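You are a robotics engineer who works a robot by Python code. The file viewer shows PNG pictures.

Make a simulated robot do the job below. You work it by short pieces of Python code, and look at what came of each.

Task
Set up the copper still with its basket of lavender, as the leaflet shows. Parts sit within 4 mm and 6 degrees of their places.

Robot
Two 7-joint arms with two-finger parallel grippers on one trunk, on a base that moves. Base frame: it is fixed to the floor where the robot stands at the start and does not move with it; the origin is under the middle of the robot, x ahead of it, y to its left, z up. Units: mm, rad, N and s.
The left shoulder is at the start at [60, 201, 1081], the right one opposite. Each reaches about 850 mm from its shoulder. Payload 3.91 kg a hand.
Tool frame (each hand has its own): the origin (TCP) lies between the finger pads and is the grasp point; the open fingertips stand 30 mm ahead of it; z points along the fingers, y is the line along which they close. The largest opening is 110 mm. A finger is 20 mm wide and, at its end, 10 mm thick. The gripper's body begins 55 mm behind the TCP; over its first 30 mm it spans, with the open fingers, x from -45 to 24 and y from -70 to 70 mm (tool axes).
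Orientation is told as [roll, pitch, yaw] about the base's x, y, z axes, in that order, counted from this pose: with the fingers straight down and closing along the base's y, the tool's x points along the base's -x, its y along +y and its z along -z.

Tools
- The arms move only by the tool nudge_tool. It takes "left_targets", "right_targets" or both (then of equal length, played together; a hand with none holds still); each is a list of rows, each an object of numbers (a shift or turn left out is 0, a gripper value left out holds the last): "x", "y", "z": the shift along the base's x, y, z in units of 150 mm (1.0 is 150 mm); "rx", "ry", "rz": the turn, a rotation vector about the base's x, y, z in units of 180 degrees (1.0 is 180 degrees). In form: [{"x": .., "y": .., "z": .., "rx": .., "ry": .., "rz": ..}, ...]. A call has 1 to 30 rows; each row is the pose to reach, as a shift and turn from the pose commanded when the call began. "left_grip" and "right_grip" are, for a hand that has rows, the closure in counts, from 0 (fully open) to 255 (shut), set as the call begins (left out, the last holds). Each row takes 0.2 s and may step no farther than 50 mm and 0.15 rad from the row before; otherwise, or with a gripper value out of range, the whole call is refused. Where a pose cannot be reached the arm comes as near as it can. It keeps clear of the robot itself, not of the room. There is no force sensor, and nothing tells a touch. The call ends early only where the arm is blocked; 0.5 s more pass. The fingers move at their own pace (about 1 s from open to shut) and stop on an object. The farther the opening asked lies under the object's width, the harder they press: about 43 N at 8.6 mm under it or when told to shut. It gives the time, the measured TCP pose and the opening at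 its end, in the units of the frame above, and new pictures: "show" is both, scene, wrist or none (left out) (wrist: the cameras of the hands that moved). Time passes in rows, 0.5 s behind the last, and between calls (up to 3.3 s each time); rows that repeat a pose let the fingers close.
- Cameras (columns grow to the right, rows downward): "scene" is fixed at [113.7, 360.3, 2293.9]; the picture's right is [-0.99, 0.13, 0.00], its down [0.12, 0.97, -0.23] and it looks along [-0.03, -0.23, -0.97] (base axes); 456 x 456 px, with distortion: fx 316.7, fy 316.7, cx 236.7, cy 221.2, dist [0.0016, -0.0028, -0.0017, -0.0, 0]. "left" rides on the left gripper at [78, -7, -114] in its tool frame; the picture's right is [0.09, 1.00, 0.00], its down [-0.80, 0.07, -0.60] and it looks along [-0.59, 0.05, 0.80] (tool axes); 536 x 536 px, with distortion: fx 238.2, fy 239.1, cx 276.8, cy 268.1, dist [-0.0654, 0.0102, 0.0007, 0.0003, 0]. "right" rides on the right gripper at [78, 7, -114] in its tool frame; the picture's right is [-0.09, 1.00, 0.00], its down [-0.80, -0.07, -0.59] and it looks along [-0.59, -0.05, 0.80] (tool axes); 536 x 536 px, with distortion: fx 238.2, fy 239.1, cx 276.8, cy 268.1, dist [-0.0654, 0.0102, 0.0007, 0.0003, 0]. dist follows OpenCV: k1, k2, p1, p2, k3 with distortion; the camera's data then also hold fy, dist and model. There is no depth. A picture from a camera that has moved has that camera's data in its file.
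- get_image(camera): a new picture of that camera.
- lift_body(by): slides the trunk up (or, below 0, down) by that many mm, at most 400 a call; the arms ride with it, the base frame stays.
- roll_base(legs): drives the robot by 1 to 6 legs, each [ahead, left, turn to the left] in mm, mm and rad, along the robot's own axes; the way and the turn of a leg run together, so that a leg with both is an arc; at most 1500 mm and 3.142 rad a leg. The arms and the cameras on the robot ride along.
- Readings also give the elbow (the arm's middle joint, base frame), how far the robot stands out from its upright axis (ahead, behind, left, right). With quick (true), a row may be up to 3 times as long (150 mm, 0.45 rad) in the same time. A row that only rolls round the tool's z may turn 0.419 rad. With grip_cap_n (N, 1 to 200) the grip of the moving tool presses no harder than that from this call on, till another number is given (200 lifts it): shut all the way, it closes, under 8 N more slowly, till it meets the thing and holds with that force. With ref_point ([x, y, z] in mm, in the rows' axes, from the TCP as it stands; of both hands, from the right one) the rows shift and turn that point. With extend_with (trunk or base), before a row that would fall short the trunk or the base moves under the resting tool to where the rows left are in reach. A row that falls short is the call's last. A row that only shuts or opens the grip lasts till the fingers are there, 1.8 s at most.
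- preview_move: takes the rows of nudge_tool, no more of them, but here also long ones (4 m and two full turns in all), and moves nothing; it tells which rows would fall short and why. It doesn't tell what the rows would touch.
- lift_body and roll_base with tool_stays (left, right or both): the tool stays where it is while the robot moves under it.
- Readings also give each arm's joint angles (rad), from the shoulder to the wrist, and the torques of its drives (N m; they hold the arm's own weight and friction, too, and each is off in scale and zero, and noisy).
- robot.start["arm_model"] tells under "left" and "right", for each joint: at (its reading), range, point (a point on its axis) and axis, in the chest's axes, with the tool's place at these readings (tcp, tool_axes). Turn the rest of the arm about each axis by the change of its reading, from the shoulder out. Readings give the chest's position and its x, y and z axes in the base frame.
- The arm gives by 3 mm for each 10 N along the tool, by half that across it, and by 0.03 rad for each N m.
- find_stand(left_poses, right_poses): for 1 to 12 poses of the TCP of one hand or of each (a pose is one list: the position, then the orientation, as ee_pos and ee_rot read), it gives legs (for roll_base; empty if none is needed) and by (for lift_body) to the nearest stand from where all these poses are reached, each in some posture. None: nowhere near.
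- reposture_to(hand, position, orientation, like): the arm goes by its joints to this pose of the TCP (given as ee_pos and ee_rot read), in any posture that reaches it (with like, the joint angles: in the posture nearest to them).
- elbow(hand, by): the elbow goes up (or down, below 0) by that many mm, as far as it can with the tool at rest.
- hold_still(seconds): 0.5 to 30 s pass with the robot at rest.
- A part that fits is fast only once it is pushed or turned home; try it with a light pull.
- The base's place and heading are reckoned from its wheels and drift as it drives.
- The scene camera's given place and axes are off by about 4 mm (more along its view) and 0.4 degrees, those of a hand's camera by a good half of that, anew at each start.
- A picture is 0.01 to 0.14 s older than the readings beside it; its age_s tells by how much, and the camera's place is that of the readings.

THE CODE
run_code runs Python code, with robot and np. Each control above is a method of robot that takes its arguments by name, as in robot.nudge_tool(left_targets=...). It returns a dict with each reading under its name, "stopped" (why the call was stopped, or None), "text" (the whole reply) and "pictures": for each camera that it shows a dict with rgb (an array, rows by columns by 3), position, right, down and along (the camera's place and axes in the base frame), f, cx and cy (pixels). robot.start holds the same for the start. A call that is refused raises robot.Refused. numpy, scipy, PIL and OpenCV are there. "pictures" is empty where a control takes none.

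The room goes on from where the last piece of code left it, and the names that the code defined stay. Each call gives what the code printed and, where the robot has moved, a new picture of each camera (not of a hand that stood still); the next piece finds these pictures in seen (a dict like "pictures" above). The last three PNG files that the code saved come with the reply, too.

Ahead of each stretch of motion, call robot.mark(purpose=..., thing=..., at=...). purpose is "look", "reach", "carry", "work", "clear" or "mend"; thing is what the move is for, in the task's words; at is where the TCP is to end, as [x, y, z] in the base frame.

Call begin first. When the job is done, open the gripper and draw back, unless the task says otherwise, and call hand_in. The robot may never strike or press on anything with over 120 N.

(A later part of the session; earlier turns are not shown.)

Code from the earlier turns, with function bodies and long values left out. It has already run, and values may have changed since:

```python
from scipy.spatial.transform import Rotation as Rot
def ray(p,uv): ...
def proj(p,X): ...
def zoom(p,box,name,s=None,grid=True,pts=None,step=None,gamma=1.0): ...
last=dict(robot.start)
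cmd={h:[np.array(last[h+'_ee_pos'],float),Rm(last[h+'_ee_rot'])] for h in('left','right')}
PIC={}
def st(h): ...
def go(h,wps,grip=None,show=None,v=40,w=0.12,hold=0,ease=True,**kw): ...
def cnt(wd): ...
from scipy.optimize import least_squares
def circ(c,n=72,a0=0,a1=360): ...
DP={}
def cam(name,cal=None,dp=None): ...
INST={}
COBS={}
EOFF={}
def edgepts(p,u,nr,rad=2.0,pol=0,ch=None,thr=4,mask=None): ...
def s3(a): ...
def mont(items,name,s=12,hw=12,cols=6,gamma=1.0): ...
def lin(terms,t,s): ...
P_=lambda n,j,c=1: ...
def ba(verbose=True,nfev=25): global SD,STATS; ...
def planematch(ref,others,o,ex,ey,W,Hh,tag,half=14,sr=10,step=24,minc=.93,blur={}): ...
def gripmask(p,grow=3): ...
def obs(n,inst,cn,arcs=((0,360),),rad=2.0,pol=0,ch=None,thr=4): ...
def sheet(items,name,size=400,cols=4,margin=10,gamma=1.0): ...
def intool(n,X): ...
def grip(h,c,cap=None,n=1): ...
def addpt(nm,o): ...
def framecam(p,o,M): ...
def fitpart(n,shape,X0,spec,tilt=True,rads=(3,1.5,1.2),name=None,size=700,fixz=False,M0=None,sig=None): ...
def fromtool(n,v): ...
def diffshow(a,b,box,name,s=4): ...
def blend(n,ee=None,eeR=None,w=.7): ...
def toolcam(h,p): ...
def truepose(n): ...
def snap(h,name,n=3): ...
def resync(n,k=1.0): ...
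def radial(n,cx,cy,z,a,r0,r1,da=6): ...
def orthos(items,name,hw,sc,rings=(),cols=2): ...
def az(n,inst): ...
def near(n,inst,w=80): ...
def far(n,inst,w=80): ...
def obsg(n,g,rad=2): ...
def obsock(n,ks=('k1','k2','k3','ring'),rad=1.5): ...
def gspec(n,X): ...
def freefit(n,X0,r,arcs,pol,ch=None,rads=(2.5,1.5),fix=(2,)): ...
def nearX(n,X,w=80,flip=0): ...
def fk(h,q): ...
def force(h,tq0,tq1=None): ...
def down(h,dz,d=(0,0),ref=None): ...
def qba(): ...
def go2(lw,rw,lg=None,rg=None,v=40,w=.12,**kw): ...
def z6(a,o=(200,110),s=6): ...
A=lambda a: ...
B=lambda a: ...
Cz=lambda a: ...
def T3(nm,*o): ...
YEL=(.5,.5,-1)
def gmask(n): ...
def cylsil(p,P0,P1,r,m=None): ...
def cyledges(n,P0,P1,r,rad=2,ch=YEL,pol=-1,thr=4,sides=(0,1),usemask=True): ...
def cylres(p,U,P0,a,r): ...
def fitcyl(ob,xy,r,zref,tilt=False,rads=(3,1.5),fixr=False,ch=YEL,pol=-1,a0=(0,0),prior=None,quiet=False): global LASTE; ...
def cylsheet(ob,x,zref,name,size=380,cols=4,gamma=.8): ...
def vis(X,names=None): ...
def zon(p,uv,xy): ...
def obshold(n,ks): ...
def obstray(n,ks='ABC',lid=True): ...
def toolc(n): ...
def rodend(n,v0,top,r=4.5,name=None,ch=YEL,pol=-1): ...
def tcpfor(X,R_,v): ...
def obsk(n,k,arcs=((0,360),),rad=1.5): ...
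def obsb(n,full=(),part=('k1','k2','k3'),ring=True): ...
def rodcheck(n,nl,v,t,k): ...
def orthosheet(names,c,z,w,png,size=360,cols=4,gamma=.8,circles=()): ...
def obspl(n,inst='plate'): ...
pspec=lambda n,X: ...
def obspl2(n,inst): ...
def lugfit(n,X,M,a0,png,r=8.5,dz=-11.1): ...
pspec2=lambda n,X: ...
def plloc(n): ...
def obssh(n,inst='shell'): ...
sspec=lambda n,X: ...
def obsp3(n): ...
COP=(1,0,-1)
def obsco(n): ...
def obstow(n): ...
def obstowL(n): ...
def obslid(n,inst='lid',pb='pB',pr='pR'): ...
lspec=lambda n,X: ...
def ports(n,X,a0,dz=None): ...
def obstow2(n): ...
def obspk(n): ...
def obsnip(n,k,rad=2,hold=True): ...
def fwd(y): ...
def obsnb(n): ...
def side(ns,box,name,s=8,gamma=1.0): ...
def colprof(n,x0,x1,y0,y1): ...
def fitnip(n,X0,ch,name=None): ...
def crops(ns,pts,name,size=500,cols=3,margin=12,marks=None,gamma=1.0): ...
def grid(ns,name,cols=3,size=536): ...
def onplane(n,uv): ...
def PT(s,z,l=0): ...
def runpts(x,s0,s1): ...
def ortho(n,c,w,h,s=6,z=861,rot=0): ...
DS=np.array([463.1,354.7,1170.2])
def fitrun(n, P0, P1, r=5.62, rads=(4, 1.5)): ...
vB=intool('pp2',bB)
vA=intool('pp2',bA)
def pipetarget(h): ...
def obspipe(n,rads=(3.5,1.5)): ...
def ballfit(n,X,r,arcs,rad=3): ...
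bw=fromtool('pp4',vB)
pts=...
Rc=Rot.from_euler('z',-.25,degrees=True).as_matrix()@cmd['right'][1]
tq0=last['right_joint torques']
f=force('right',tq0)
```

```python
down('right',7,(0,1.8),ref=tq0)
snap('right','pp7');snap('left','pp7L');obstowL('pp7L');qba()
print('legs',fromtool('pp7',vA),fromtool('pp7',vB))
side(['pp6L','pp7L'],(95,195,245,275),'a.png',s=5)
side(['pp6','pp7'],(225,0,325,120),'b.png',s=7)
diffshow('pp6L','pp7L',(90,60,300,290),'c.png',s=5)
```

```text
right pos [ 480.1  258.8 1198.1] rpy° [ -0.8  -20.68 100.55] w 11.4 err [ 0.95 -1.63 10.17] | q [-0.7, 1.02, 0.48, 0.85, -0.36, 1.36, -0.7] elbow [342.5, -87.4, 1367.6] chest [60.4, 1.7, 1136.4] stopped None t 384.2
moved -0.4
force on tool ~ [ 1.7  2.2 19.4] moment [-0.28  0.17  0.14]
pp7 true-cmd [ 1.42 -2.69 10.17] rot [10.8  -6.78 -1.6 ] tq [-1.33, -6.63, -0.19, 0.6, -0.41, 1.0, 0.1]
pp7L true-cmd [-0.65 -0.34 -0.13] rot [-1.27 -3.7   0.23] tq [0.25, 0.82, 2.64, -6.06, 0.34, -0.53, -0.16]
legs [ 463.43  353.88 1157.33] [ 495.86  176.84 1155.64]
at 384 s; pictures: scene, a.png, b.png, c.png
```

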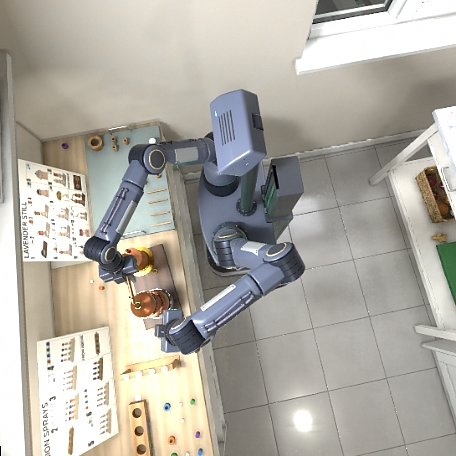

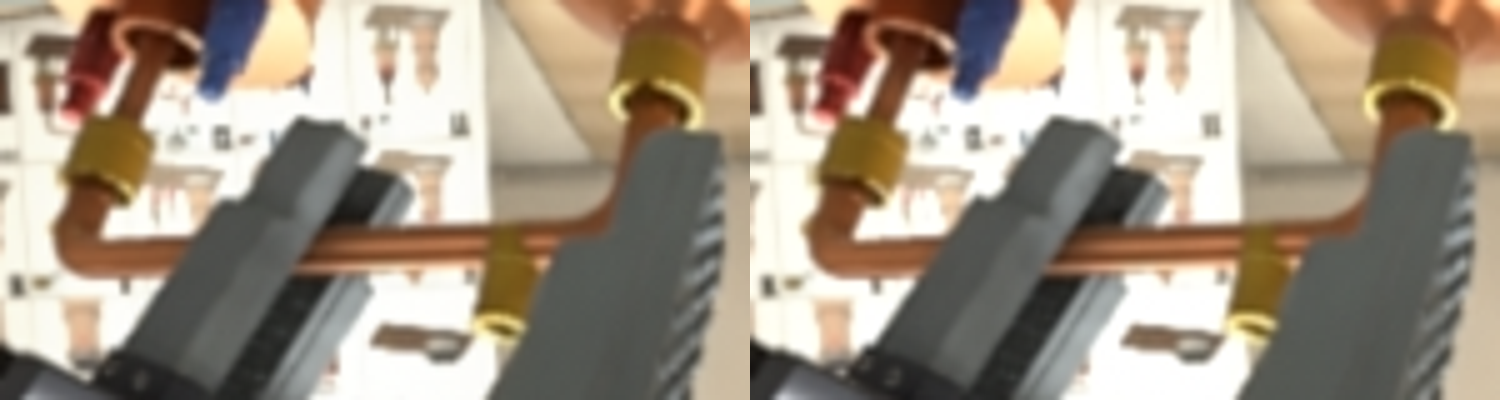

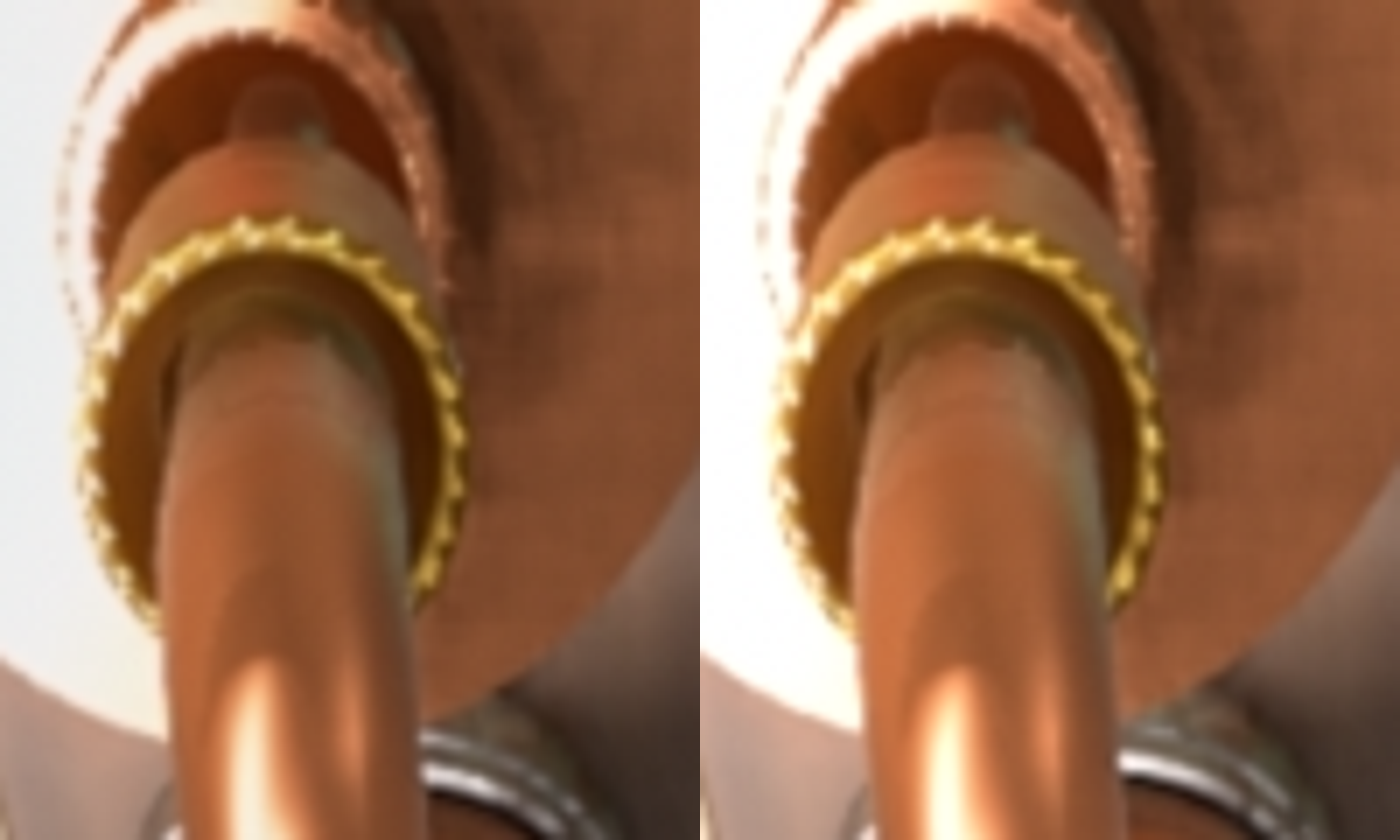

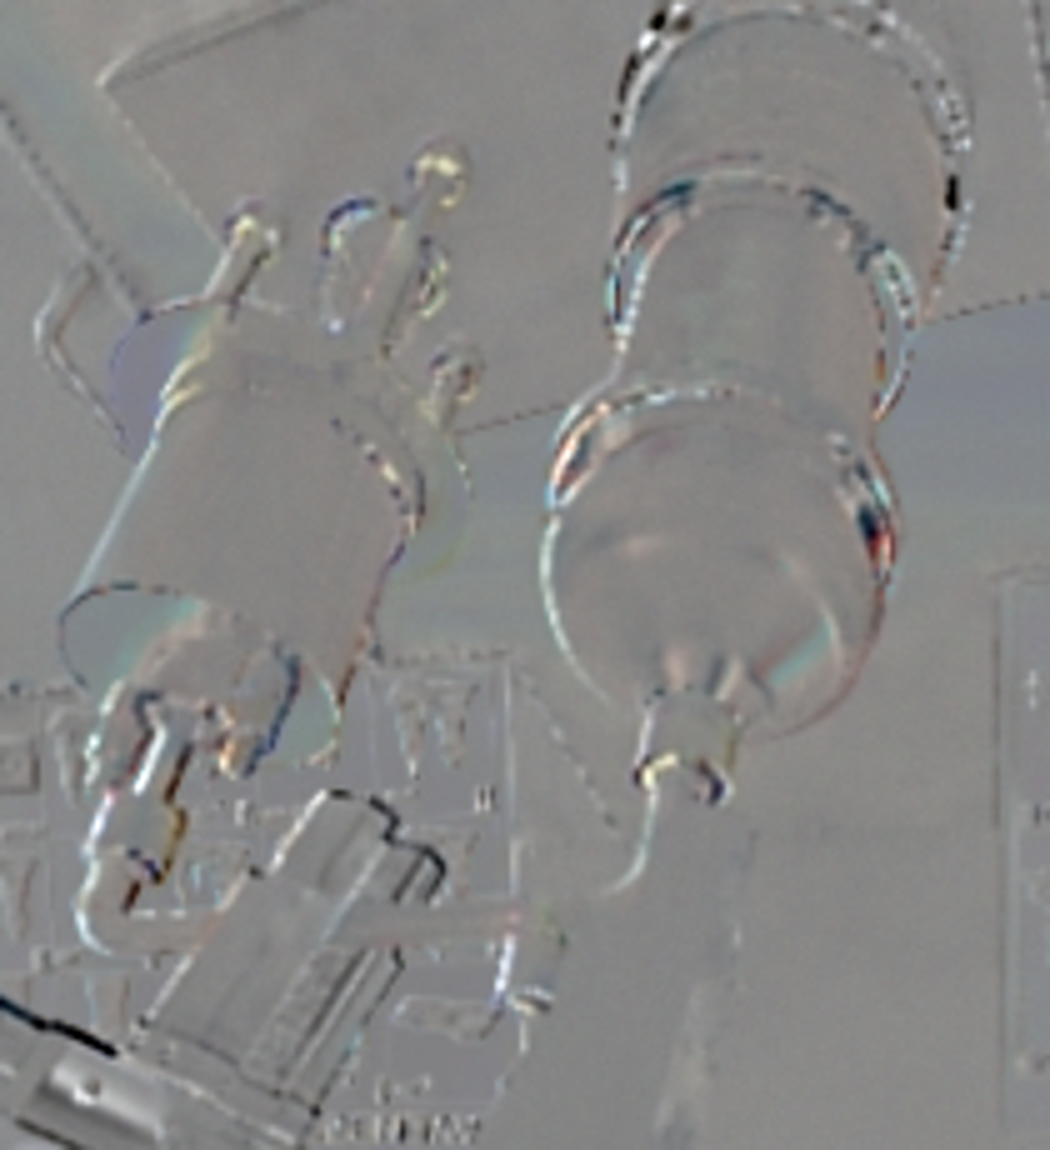

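```python
robot.mark(purpose="work",thing="pipe: light pull to check",at=[480.5,259,1201])
down('right',-13,(0,-1.4),ref=tq0)
snap('right','pp8');snap('left','pp8L');obstowL('pp8L');qba()
print('legs',fromtool('pp8',vA),fromtool('pp8',vB))
side(['pp7L','pp8L'],(95,195,245,275),'a.png',s=5)
side(['pp7','pp8'],(225,0,325,120),'b.png',s=7)
diffshow('pp6L','pp8L',(90,60,300,290),'c.png',s=5)
```

```text
right pos [ 480.6  259.7 1201.7] rpy° [ -0.4  -20.23 100.32] w 11.3 err [1.45 0.67 0.77] | q [-0.7, 1.03, 0.48, 0.83, -0.36, 1.39, -0.7] elbow [343.7, -86.6, 1364.1] chest [60.5, 2.2, 1137.0] stopped None t 385.1
moved 3.6
force on tool ~ [ 1.1 -0.1 -0.1] moment [0.21 0.17 0.07]
pp8 true-cmd [ 1.21 -0.04  0.41] rot [ 1.35 -1.59 -2.89] tq [-4.63, -16.58, 3.01, -5.61, 0.29, -0.12, 0.06]
pp8L true-cmd [ 0.73 -0.15 -0.38] rot [-0.34 -3.61  0.84] tq [0.62, -0.25, 3.01, -6.0, 0.24, -0.51, -0.09]
legs [ 463.13  354.77 1159.76] [ 495.33  177.68 1159.58]
at 385 s; pictures: scene, right, a.png, b.png, c.png
```

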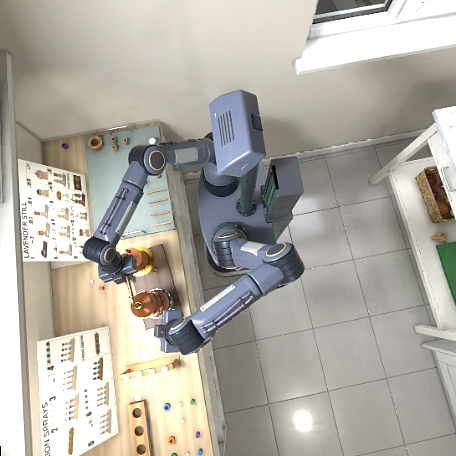

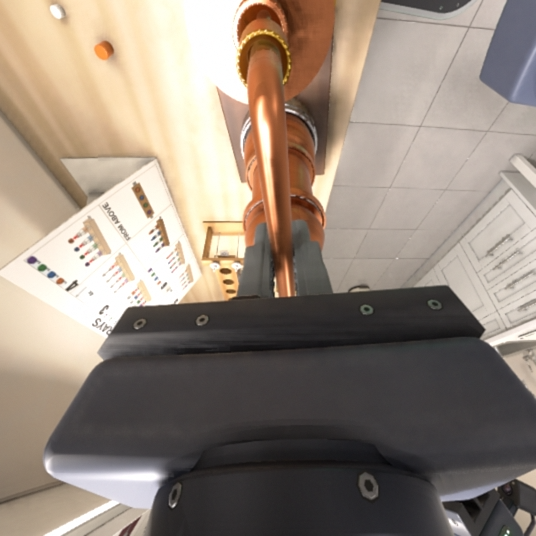

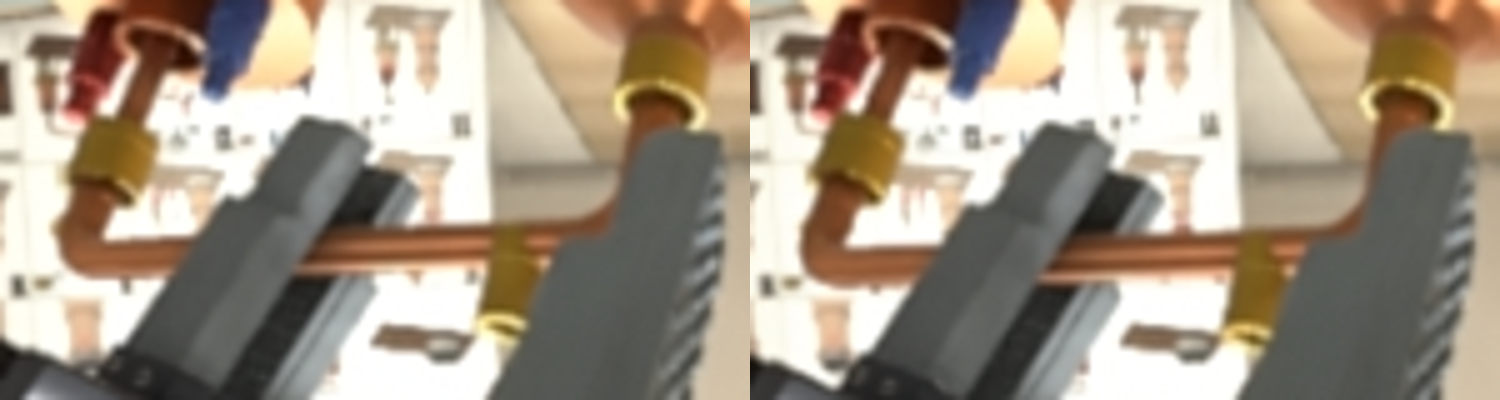

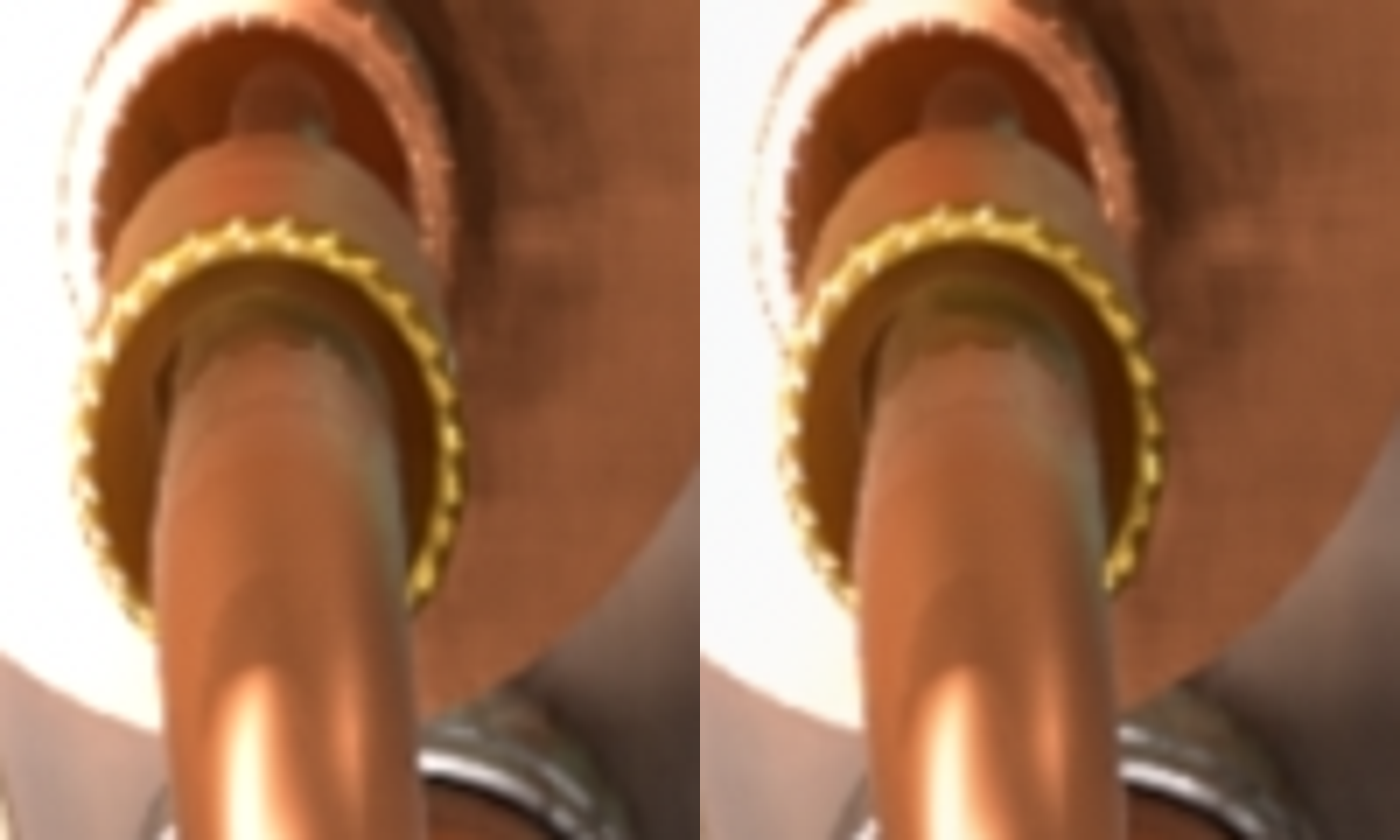

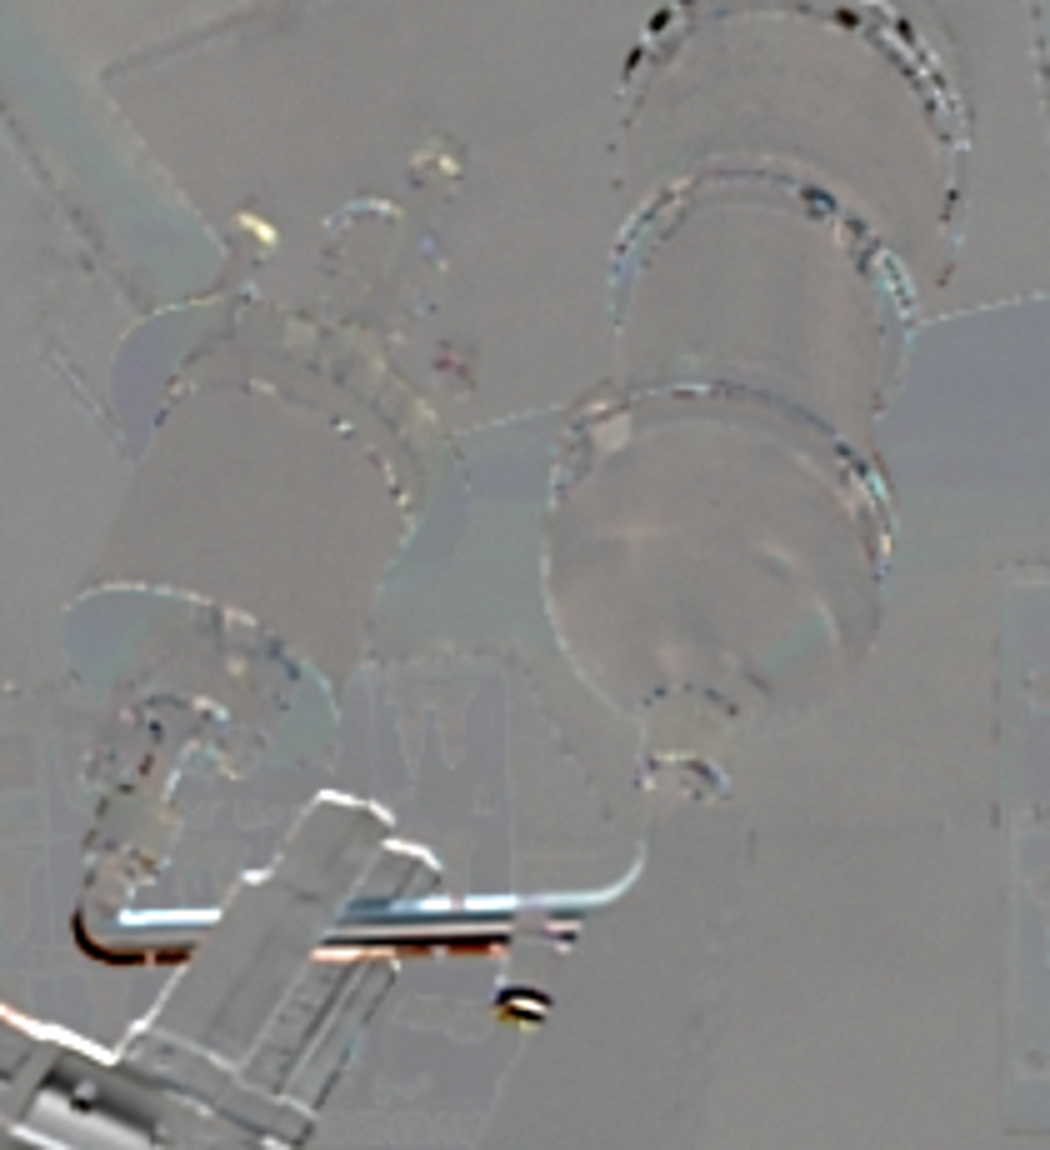

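```python
robot.mark(purpose="work",thing="pipe: lift clear and press home again",at=[480.5,259,1198])
go('right',[(cmd['right'][0]+[0,0,13.5],None,7)],grip=255,ease=False,grip_cap_n=30)
snap('right','pp9');obspipe('pp9',rads=(2.5,1.5))
print('legs',fromtool('pp9',vA),fromtool('pp9',vB),INST['csk'][1])
side(['pp5','pp9'],(225,0,325,120),'b.png',s=7)
```

```text
right pos [ 480.7  257.6 1213.4] rpy° [ -0.17 -20.17 100.44] w 10.8 err [ 1.55 -1.43 -1.03] | q [-0.72, 1.03, 0.48, 0.78, -0.36, 1.43, -0.7] elbow [337.2, -78.6, 1368.7] chest [60.5, 2.2, 1137.1] stopped None t 386.0
pp9 true-cmd [ 1.86 -2.24 -1.02] rot [-0.32  0.87 -0.64] tq [-3.78, -16.66, 3.15, -5.68, 0.33, -0.29, -0.01]
legs [ 463.05  353.32 1171.54] [ 495.75  176.32 1171.6 ] [ 496.37  177.38 1170.43]
at 386 s; pictures: scene, right, b.png
```

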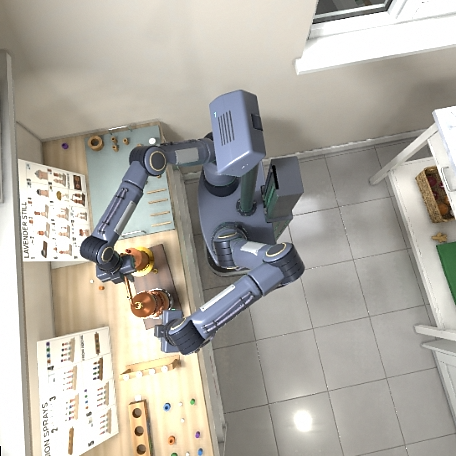

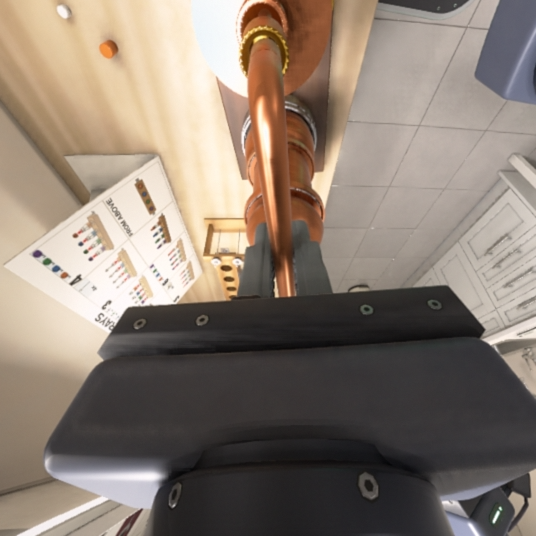

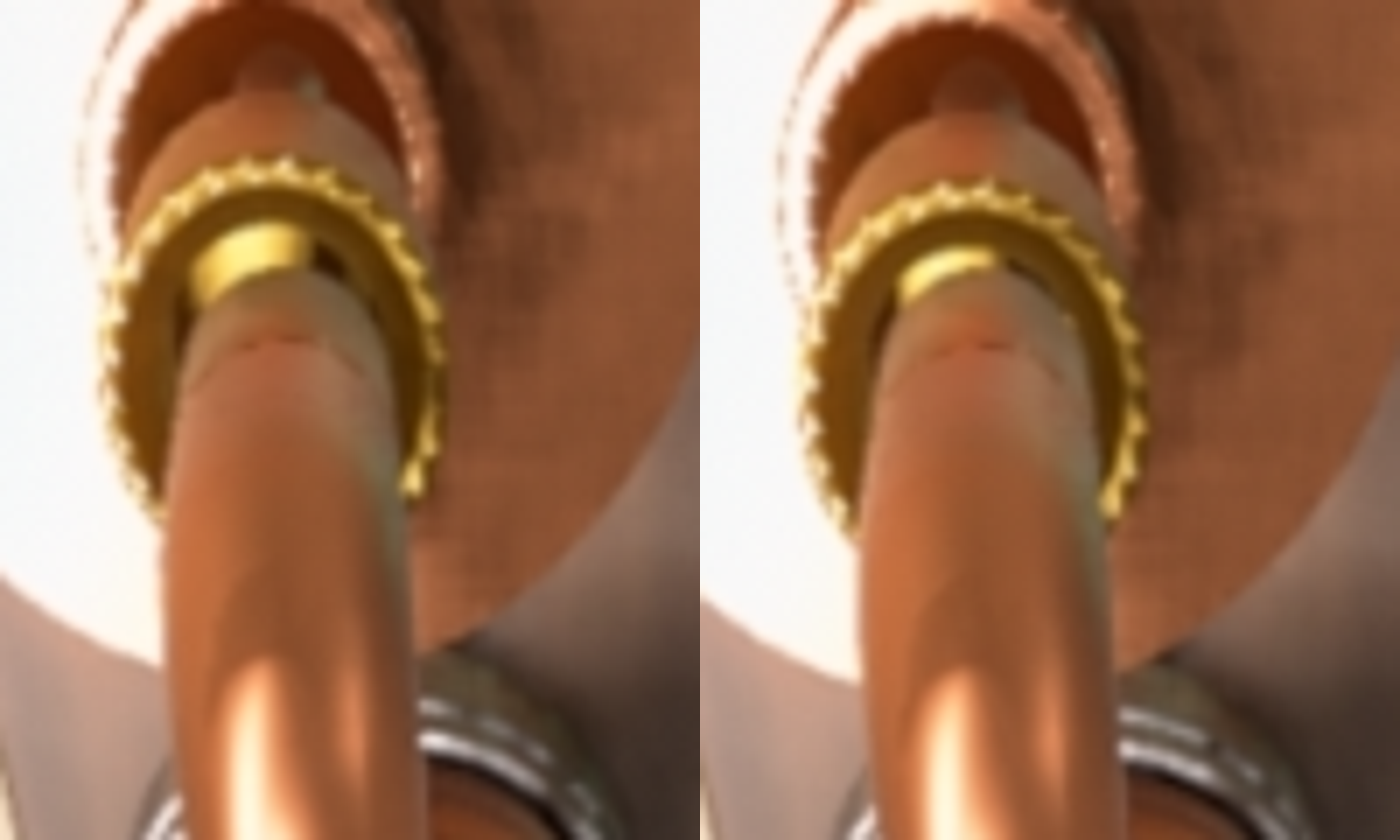

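```python
tq0=last['right_joint torques'];p0=cmd['right'][0].copy()
go('right',[(p0+[.3,1.0,-15.5],None,5.2),(p0+[.3,3.0,-33],None,5.9)],ease=False,hold=1);f=force('right',tq0)
snap('right','pp10');snap('left','pp10L');obstowL('pp10L');qba()
print('legs',fromtool('pp10',vA),fromtool('pp10',vB))
side(['pp7L','pp10L'],(95,195,245,275),'a.png',s=5)
side(['pp7','pp10'],(225,0,325,120),'b.png',s=7)
diffshow('pp7L','pp10L',(90,60,300,290),'c.png',s=5)
```

```text
right pos [ 481.   259.8 1197.4] rpy° [ -1.03 -20.91 100.67] w 10.9 err [ 1.55 -2.23 15.97] | q [-0.7, 1.03, 0.47, 0.84, -0.36, 1.35, -0.7] elbow [341.1, -85.4, 1366.9] chest [60.8, 1.6, 1136.6] stopped None t 387.6
force on tool ~ [ 2.5 -0.4 27.8] moment [-0.33  0.28  0.22]
pp10 true-cmd [ 1.96 -2.78 15.94] rot [15.77 -9.75 -2.11] tq [-1.46, -1.91, -1.14, 3.42, -0.5, 1.03, 0.09]
pp10L true-cmd [ 0.12 -0.66  0.21] rot [ 0.21 -6.17 -1.44] tq [0.5, 0.32, 3.12, -6.46, 0.26, -0.41, -0.03]
legs [ 464.44  355.61 1157.04] [ 496.79  178.56 1154.56]
at 388 s; pictures: scene, right, a.png, b.png, c.png
```

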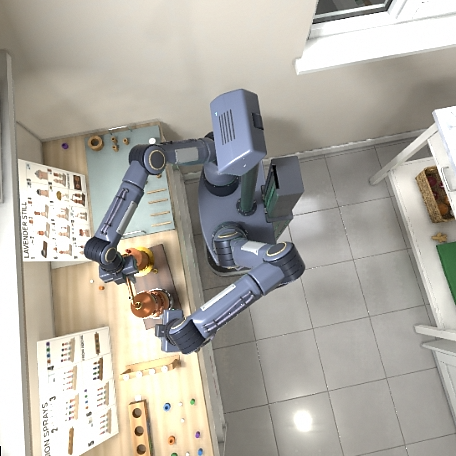

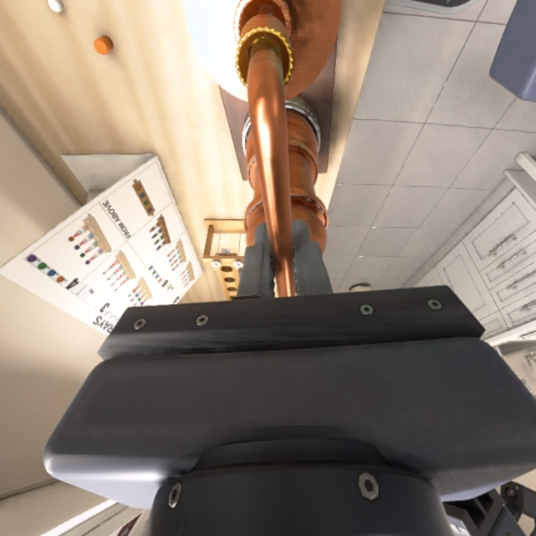

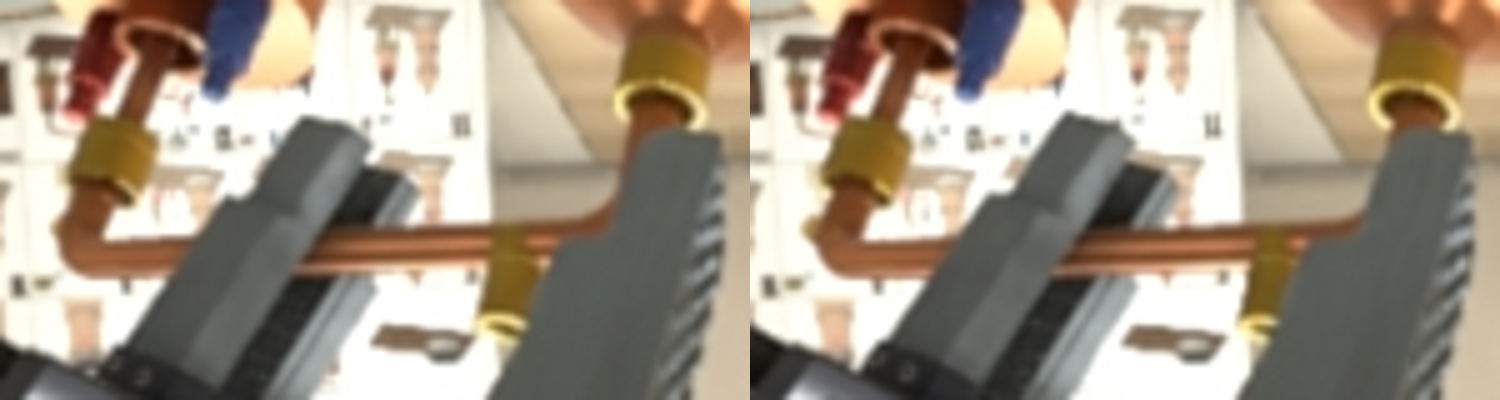

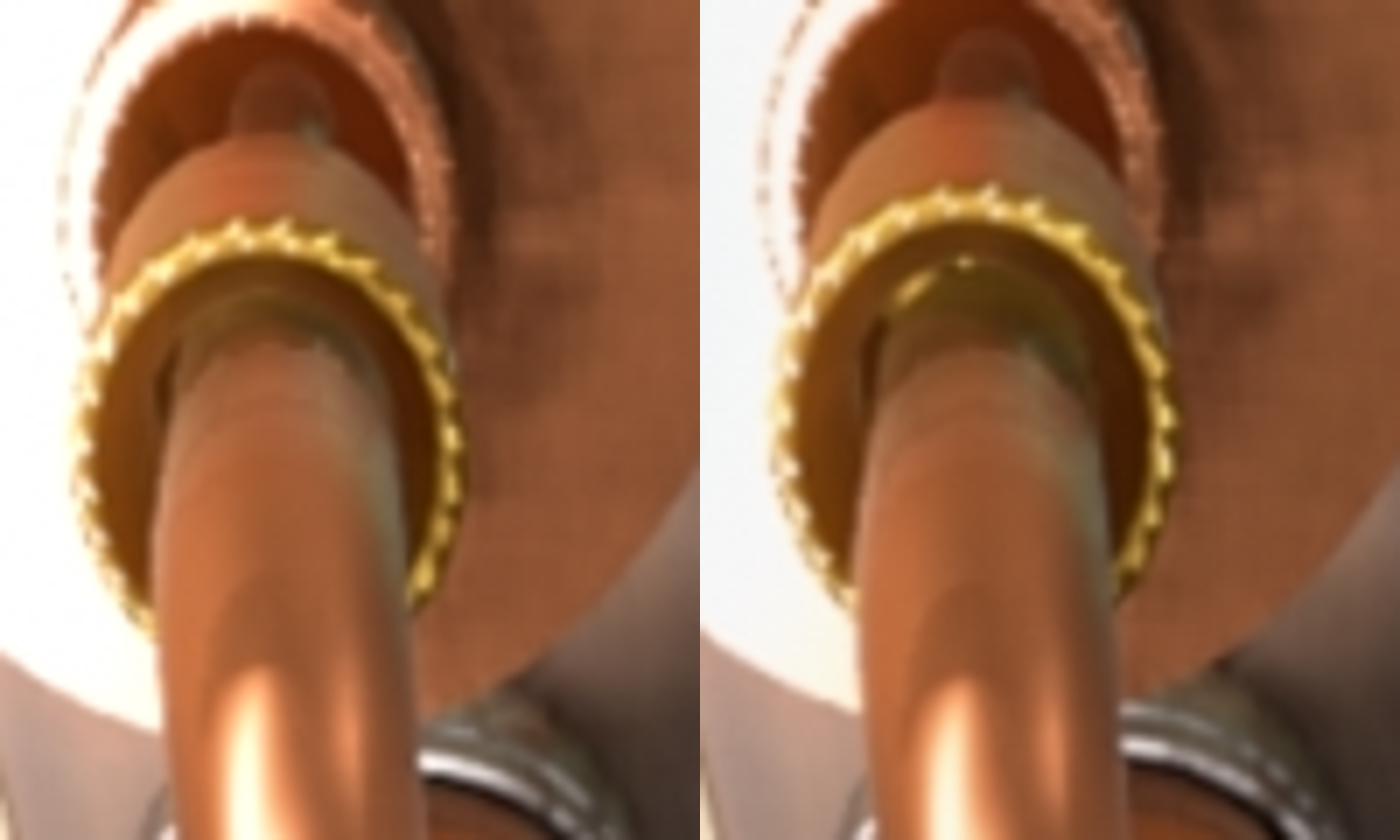

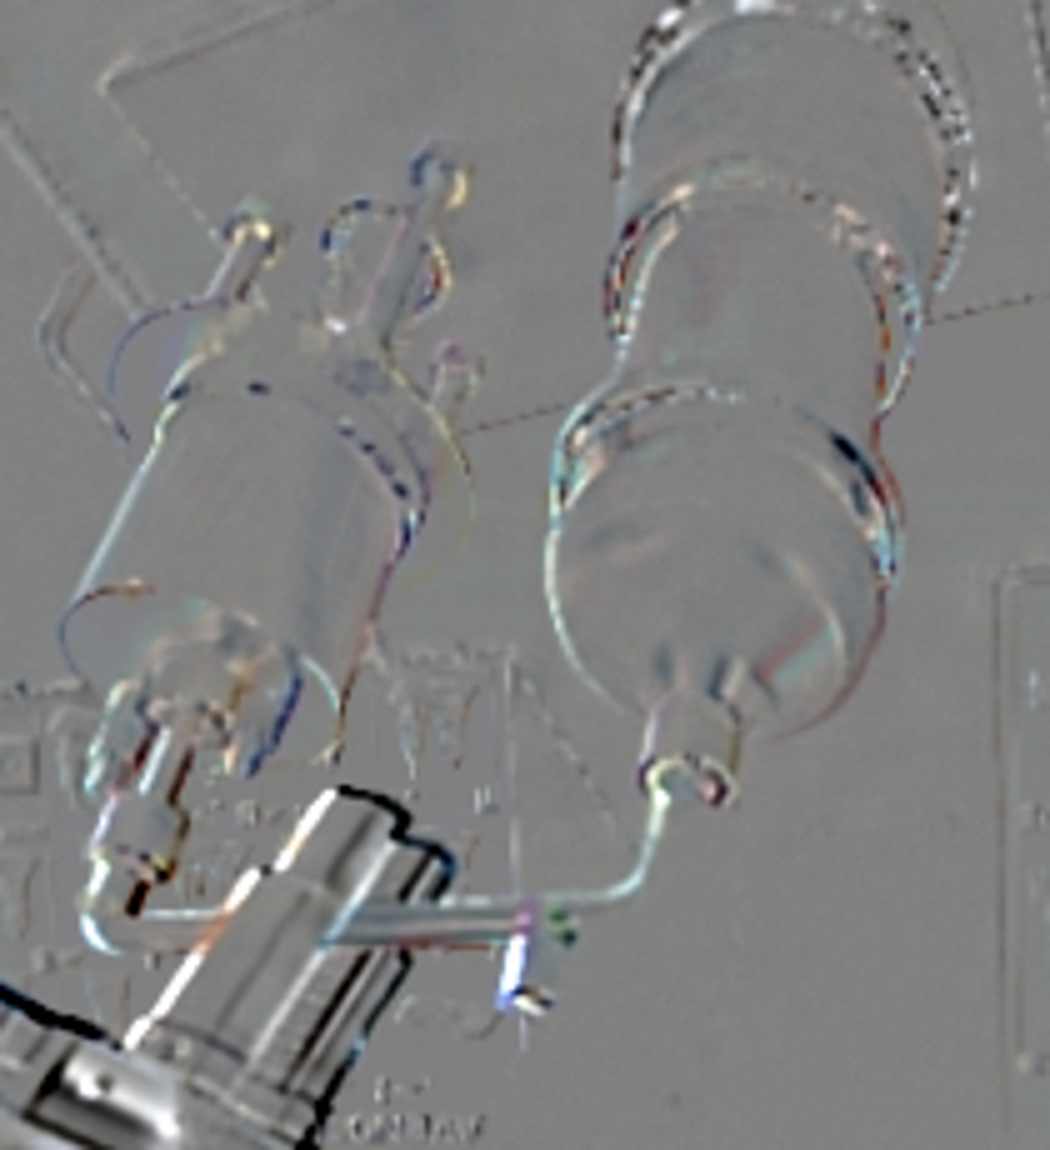

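```python
robot.mark(purpose="work",thing="pipe: light pull to check",at=[480.5,259,1201])
down('right',-19,(-.2,-2.3),ref=tq0)
snap('right','pp11');snap('left','pp11L');obstowL('pp11L');qba()
print('legs',fromtool('pp11',vA),fromtool('pp11',vB))
side(['pp6L','pp11L'],(95,195,245,275),'a.png',s=5)
side(['pp6','pp11'],(225,0,325,120),'b.png',s=7)
diffshow('pp6L','pp11L',(90,60,300,290),'c.png',s=5)
```

```text
right pos [ 480.8  260.  1200.7] rpy° [ -0.23 -20.11 100.32] w 10.8 err [1.55 0.27 0.27] | q [-0.71, 1.03, 0.47, 0.82, -0.36, 1.39, -0.7] elbow [340.2, -86.2, 1366.0] chest [60.9, 2.1, 1137.4] stopped None t 388.7
moved 3.3
force on tool ~ [-0.6 -1.1 -1.6] moment [ 0.43 -0.17 -0.06]
pp11 true-cmd [ 2.02 -0.25  0.04] rot [-1.2   0.43 -2.56] tq [-4.34, -16.6, 3.17, -6.26, 0.35, -0.13, 0.01]
pp11L true-cmd [0.76 0.15 0.21] rot [-0.03 -4.56 -0.28] tq [0.64, -0.28, 2.88, -6.0, 0.25, -0.54, -0.1]
legs [ 463.93  355.15 1158.68] [ 496.19  178.07 1158.88]
at 389 s; pictures: scene, right, a.png, b.png, c.png
```

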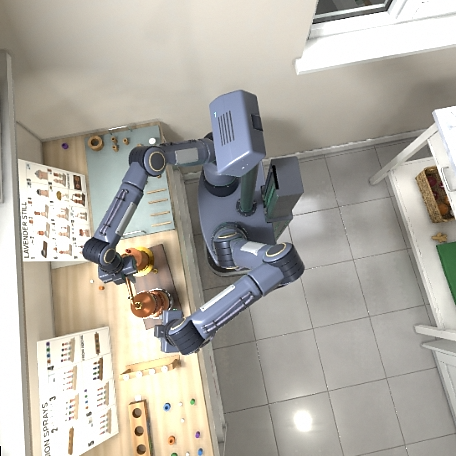

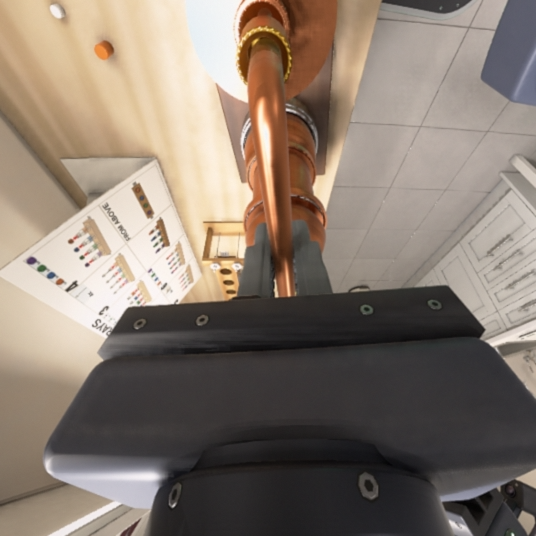

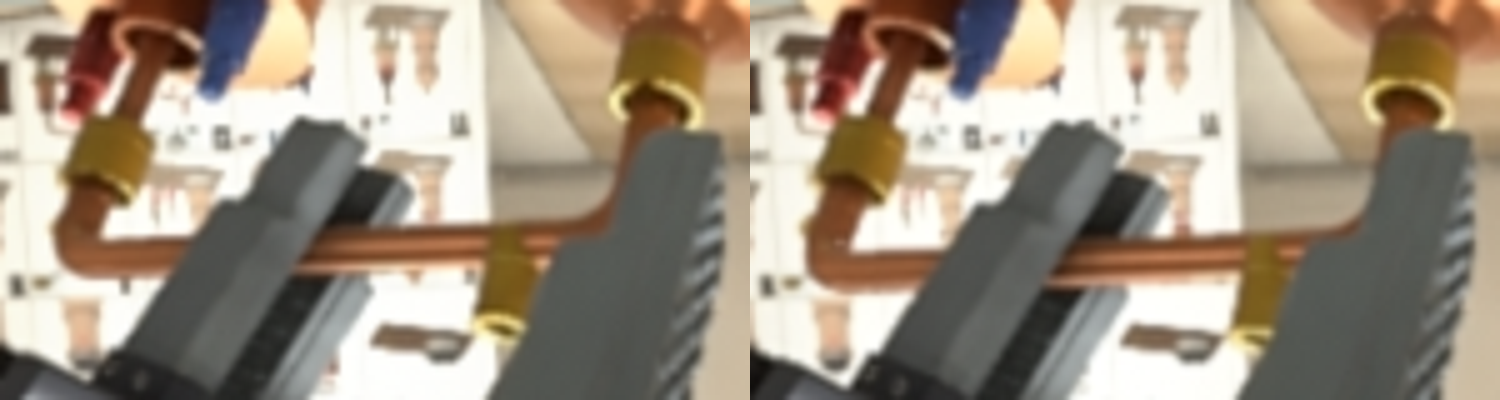

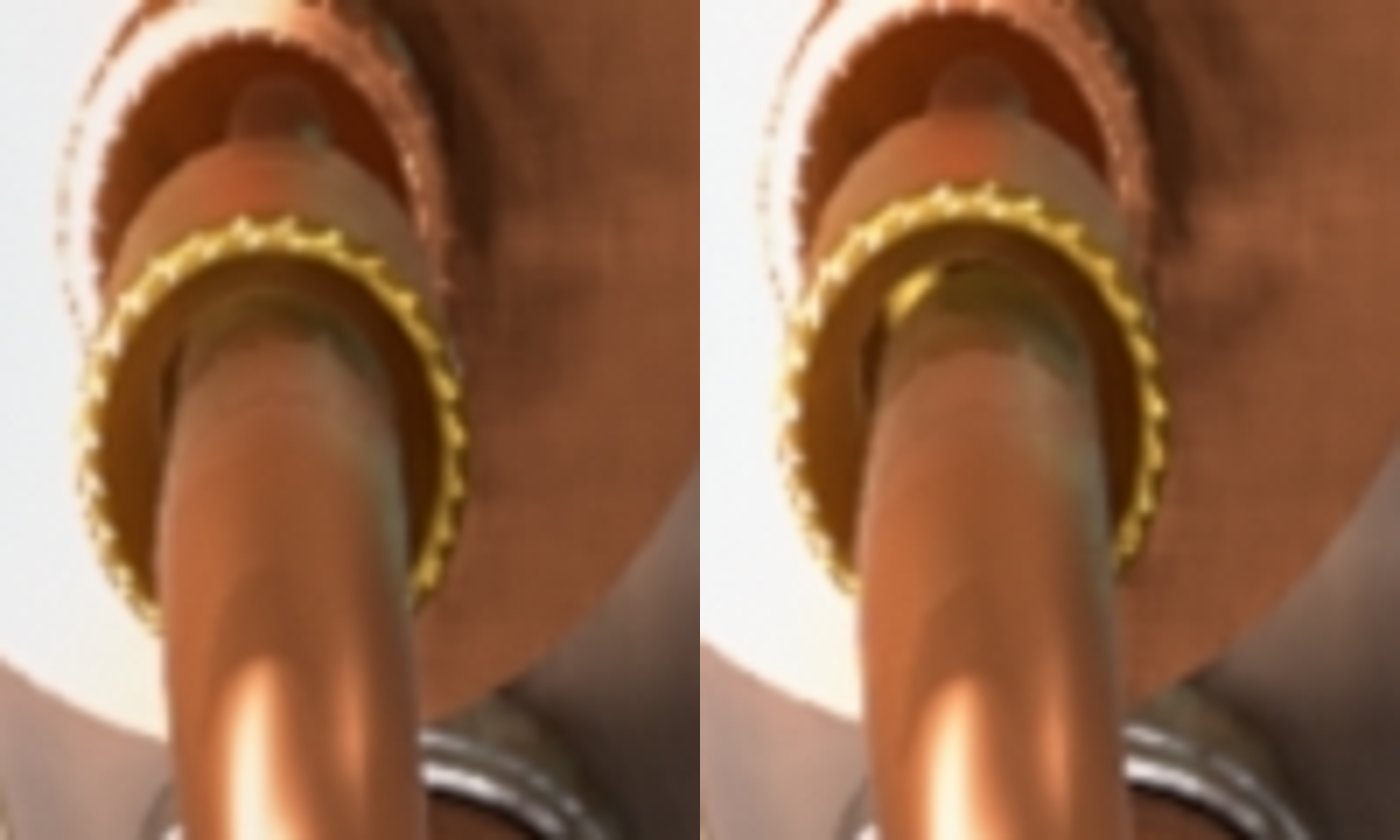

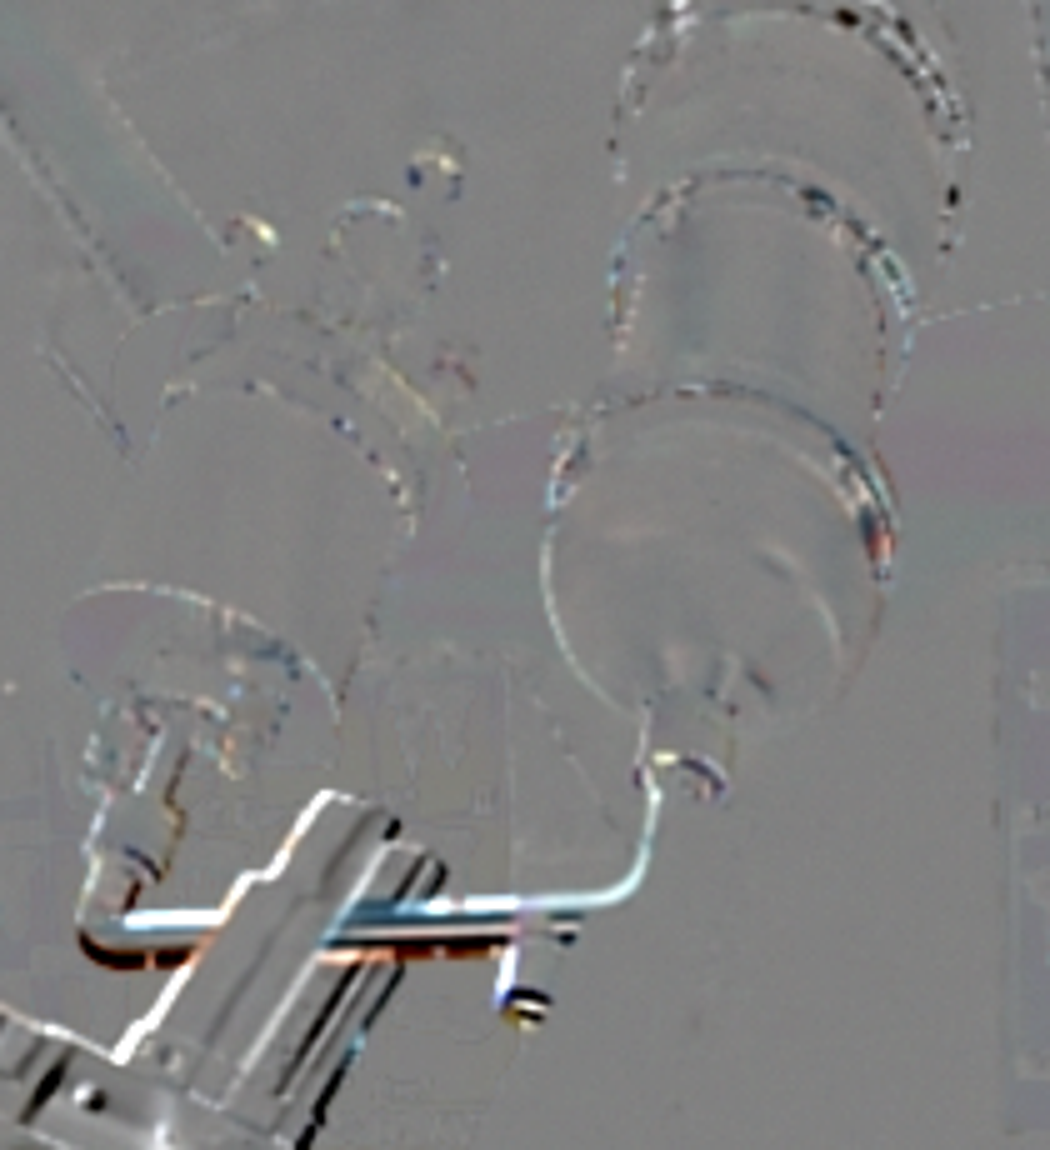

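```python
robot.mark(purpose="clear",thing="pipe: seat it and let go",at=[480.5,259,1197])
down('right',6.5,(0,0),ref=tq0)
grip('right',cnt(40),cap=30)
snap('right','pp12');snap('left','pp12L');obstowL('pp12L');qba()
side(['pp6L','pp12L'],(95,195,245,275),'a.png',s=5)
print(INST['th'],[k for k in COBS if k[1]=='th'])
sheet([(n,'th') for n in ['nb1','nb4','nr1','nr2','sh1','sh2','pp3','pp1']],'b.png',size=390,cols=4,margin=22)
```

```text
right pos [ 480.1  258.2 1198.1] rpy° [ -0.52 -20.63 100.44] w 10.8 err [ 0.85 -1.53  4.17] | q [-0.7, 1.03, 0.47, 0.84, -0.36, 1.37, -0.7] elbow [341.4, -84.8, 1366.1] chest [60.7, 1.9, 1137.6] stopped None t 389.1
moved -2.6
force on tool ~ [0.7 0.  4.5] moment [0.33 0.13 0.11]
right pos [ 481.1  259.1 1194. ] rpy° [ -0.23 -20.05 100.38] w 39.9 err [ 1.85 -0.63  0.07] | q [-0.7, 1.03, 0.47, 0.84, -0.36, 1.37, -0.7] elbow [337.7, -85.8, 1363.4] chest [60.9, 2.1, 1137.4] stopped None t 390.3
pp12 true-cmd [ 1.94 -0.72 -0.4 ] rot [-1.72  0.94 -1.58] tq [-4.55, -16.3, 2.79, -6.02, 0.21, -0.06, 0.06]
pp12L true-cmd [0.83 0.25 0.08] rot [-0.04 -4.62 -0.26] tq [0.38, -0.07, 3.01, -6.11, 0.24, -0.42, -0.04]
['th', array([ 426.73, -399.41,  901.99])] [('nb4', 'th', 'face'), ('nb1', 'th', 'face'), ('sh1', 'th', 'face'), ('sh2', 'th', 'face'), ('sh3', 'th', 'face'), ('fn1', 'th', 'face'), ('fn3', 'th', 'face'), ('nb2', 'th', 'face'), ('nr1', 'th', 'face'), ('nr2', 'th', 'face'), ('nr3', 'th', 'face')]
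at 390 s; pictures: scene, right, a.png, b.png
```

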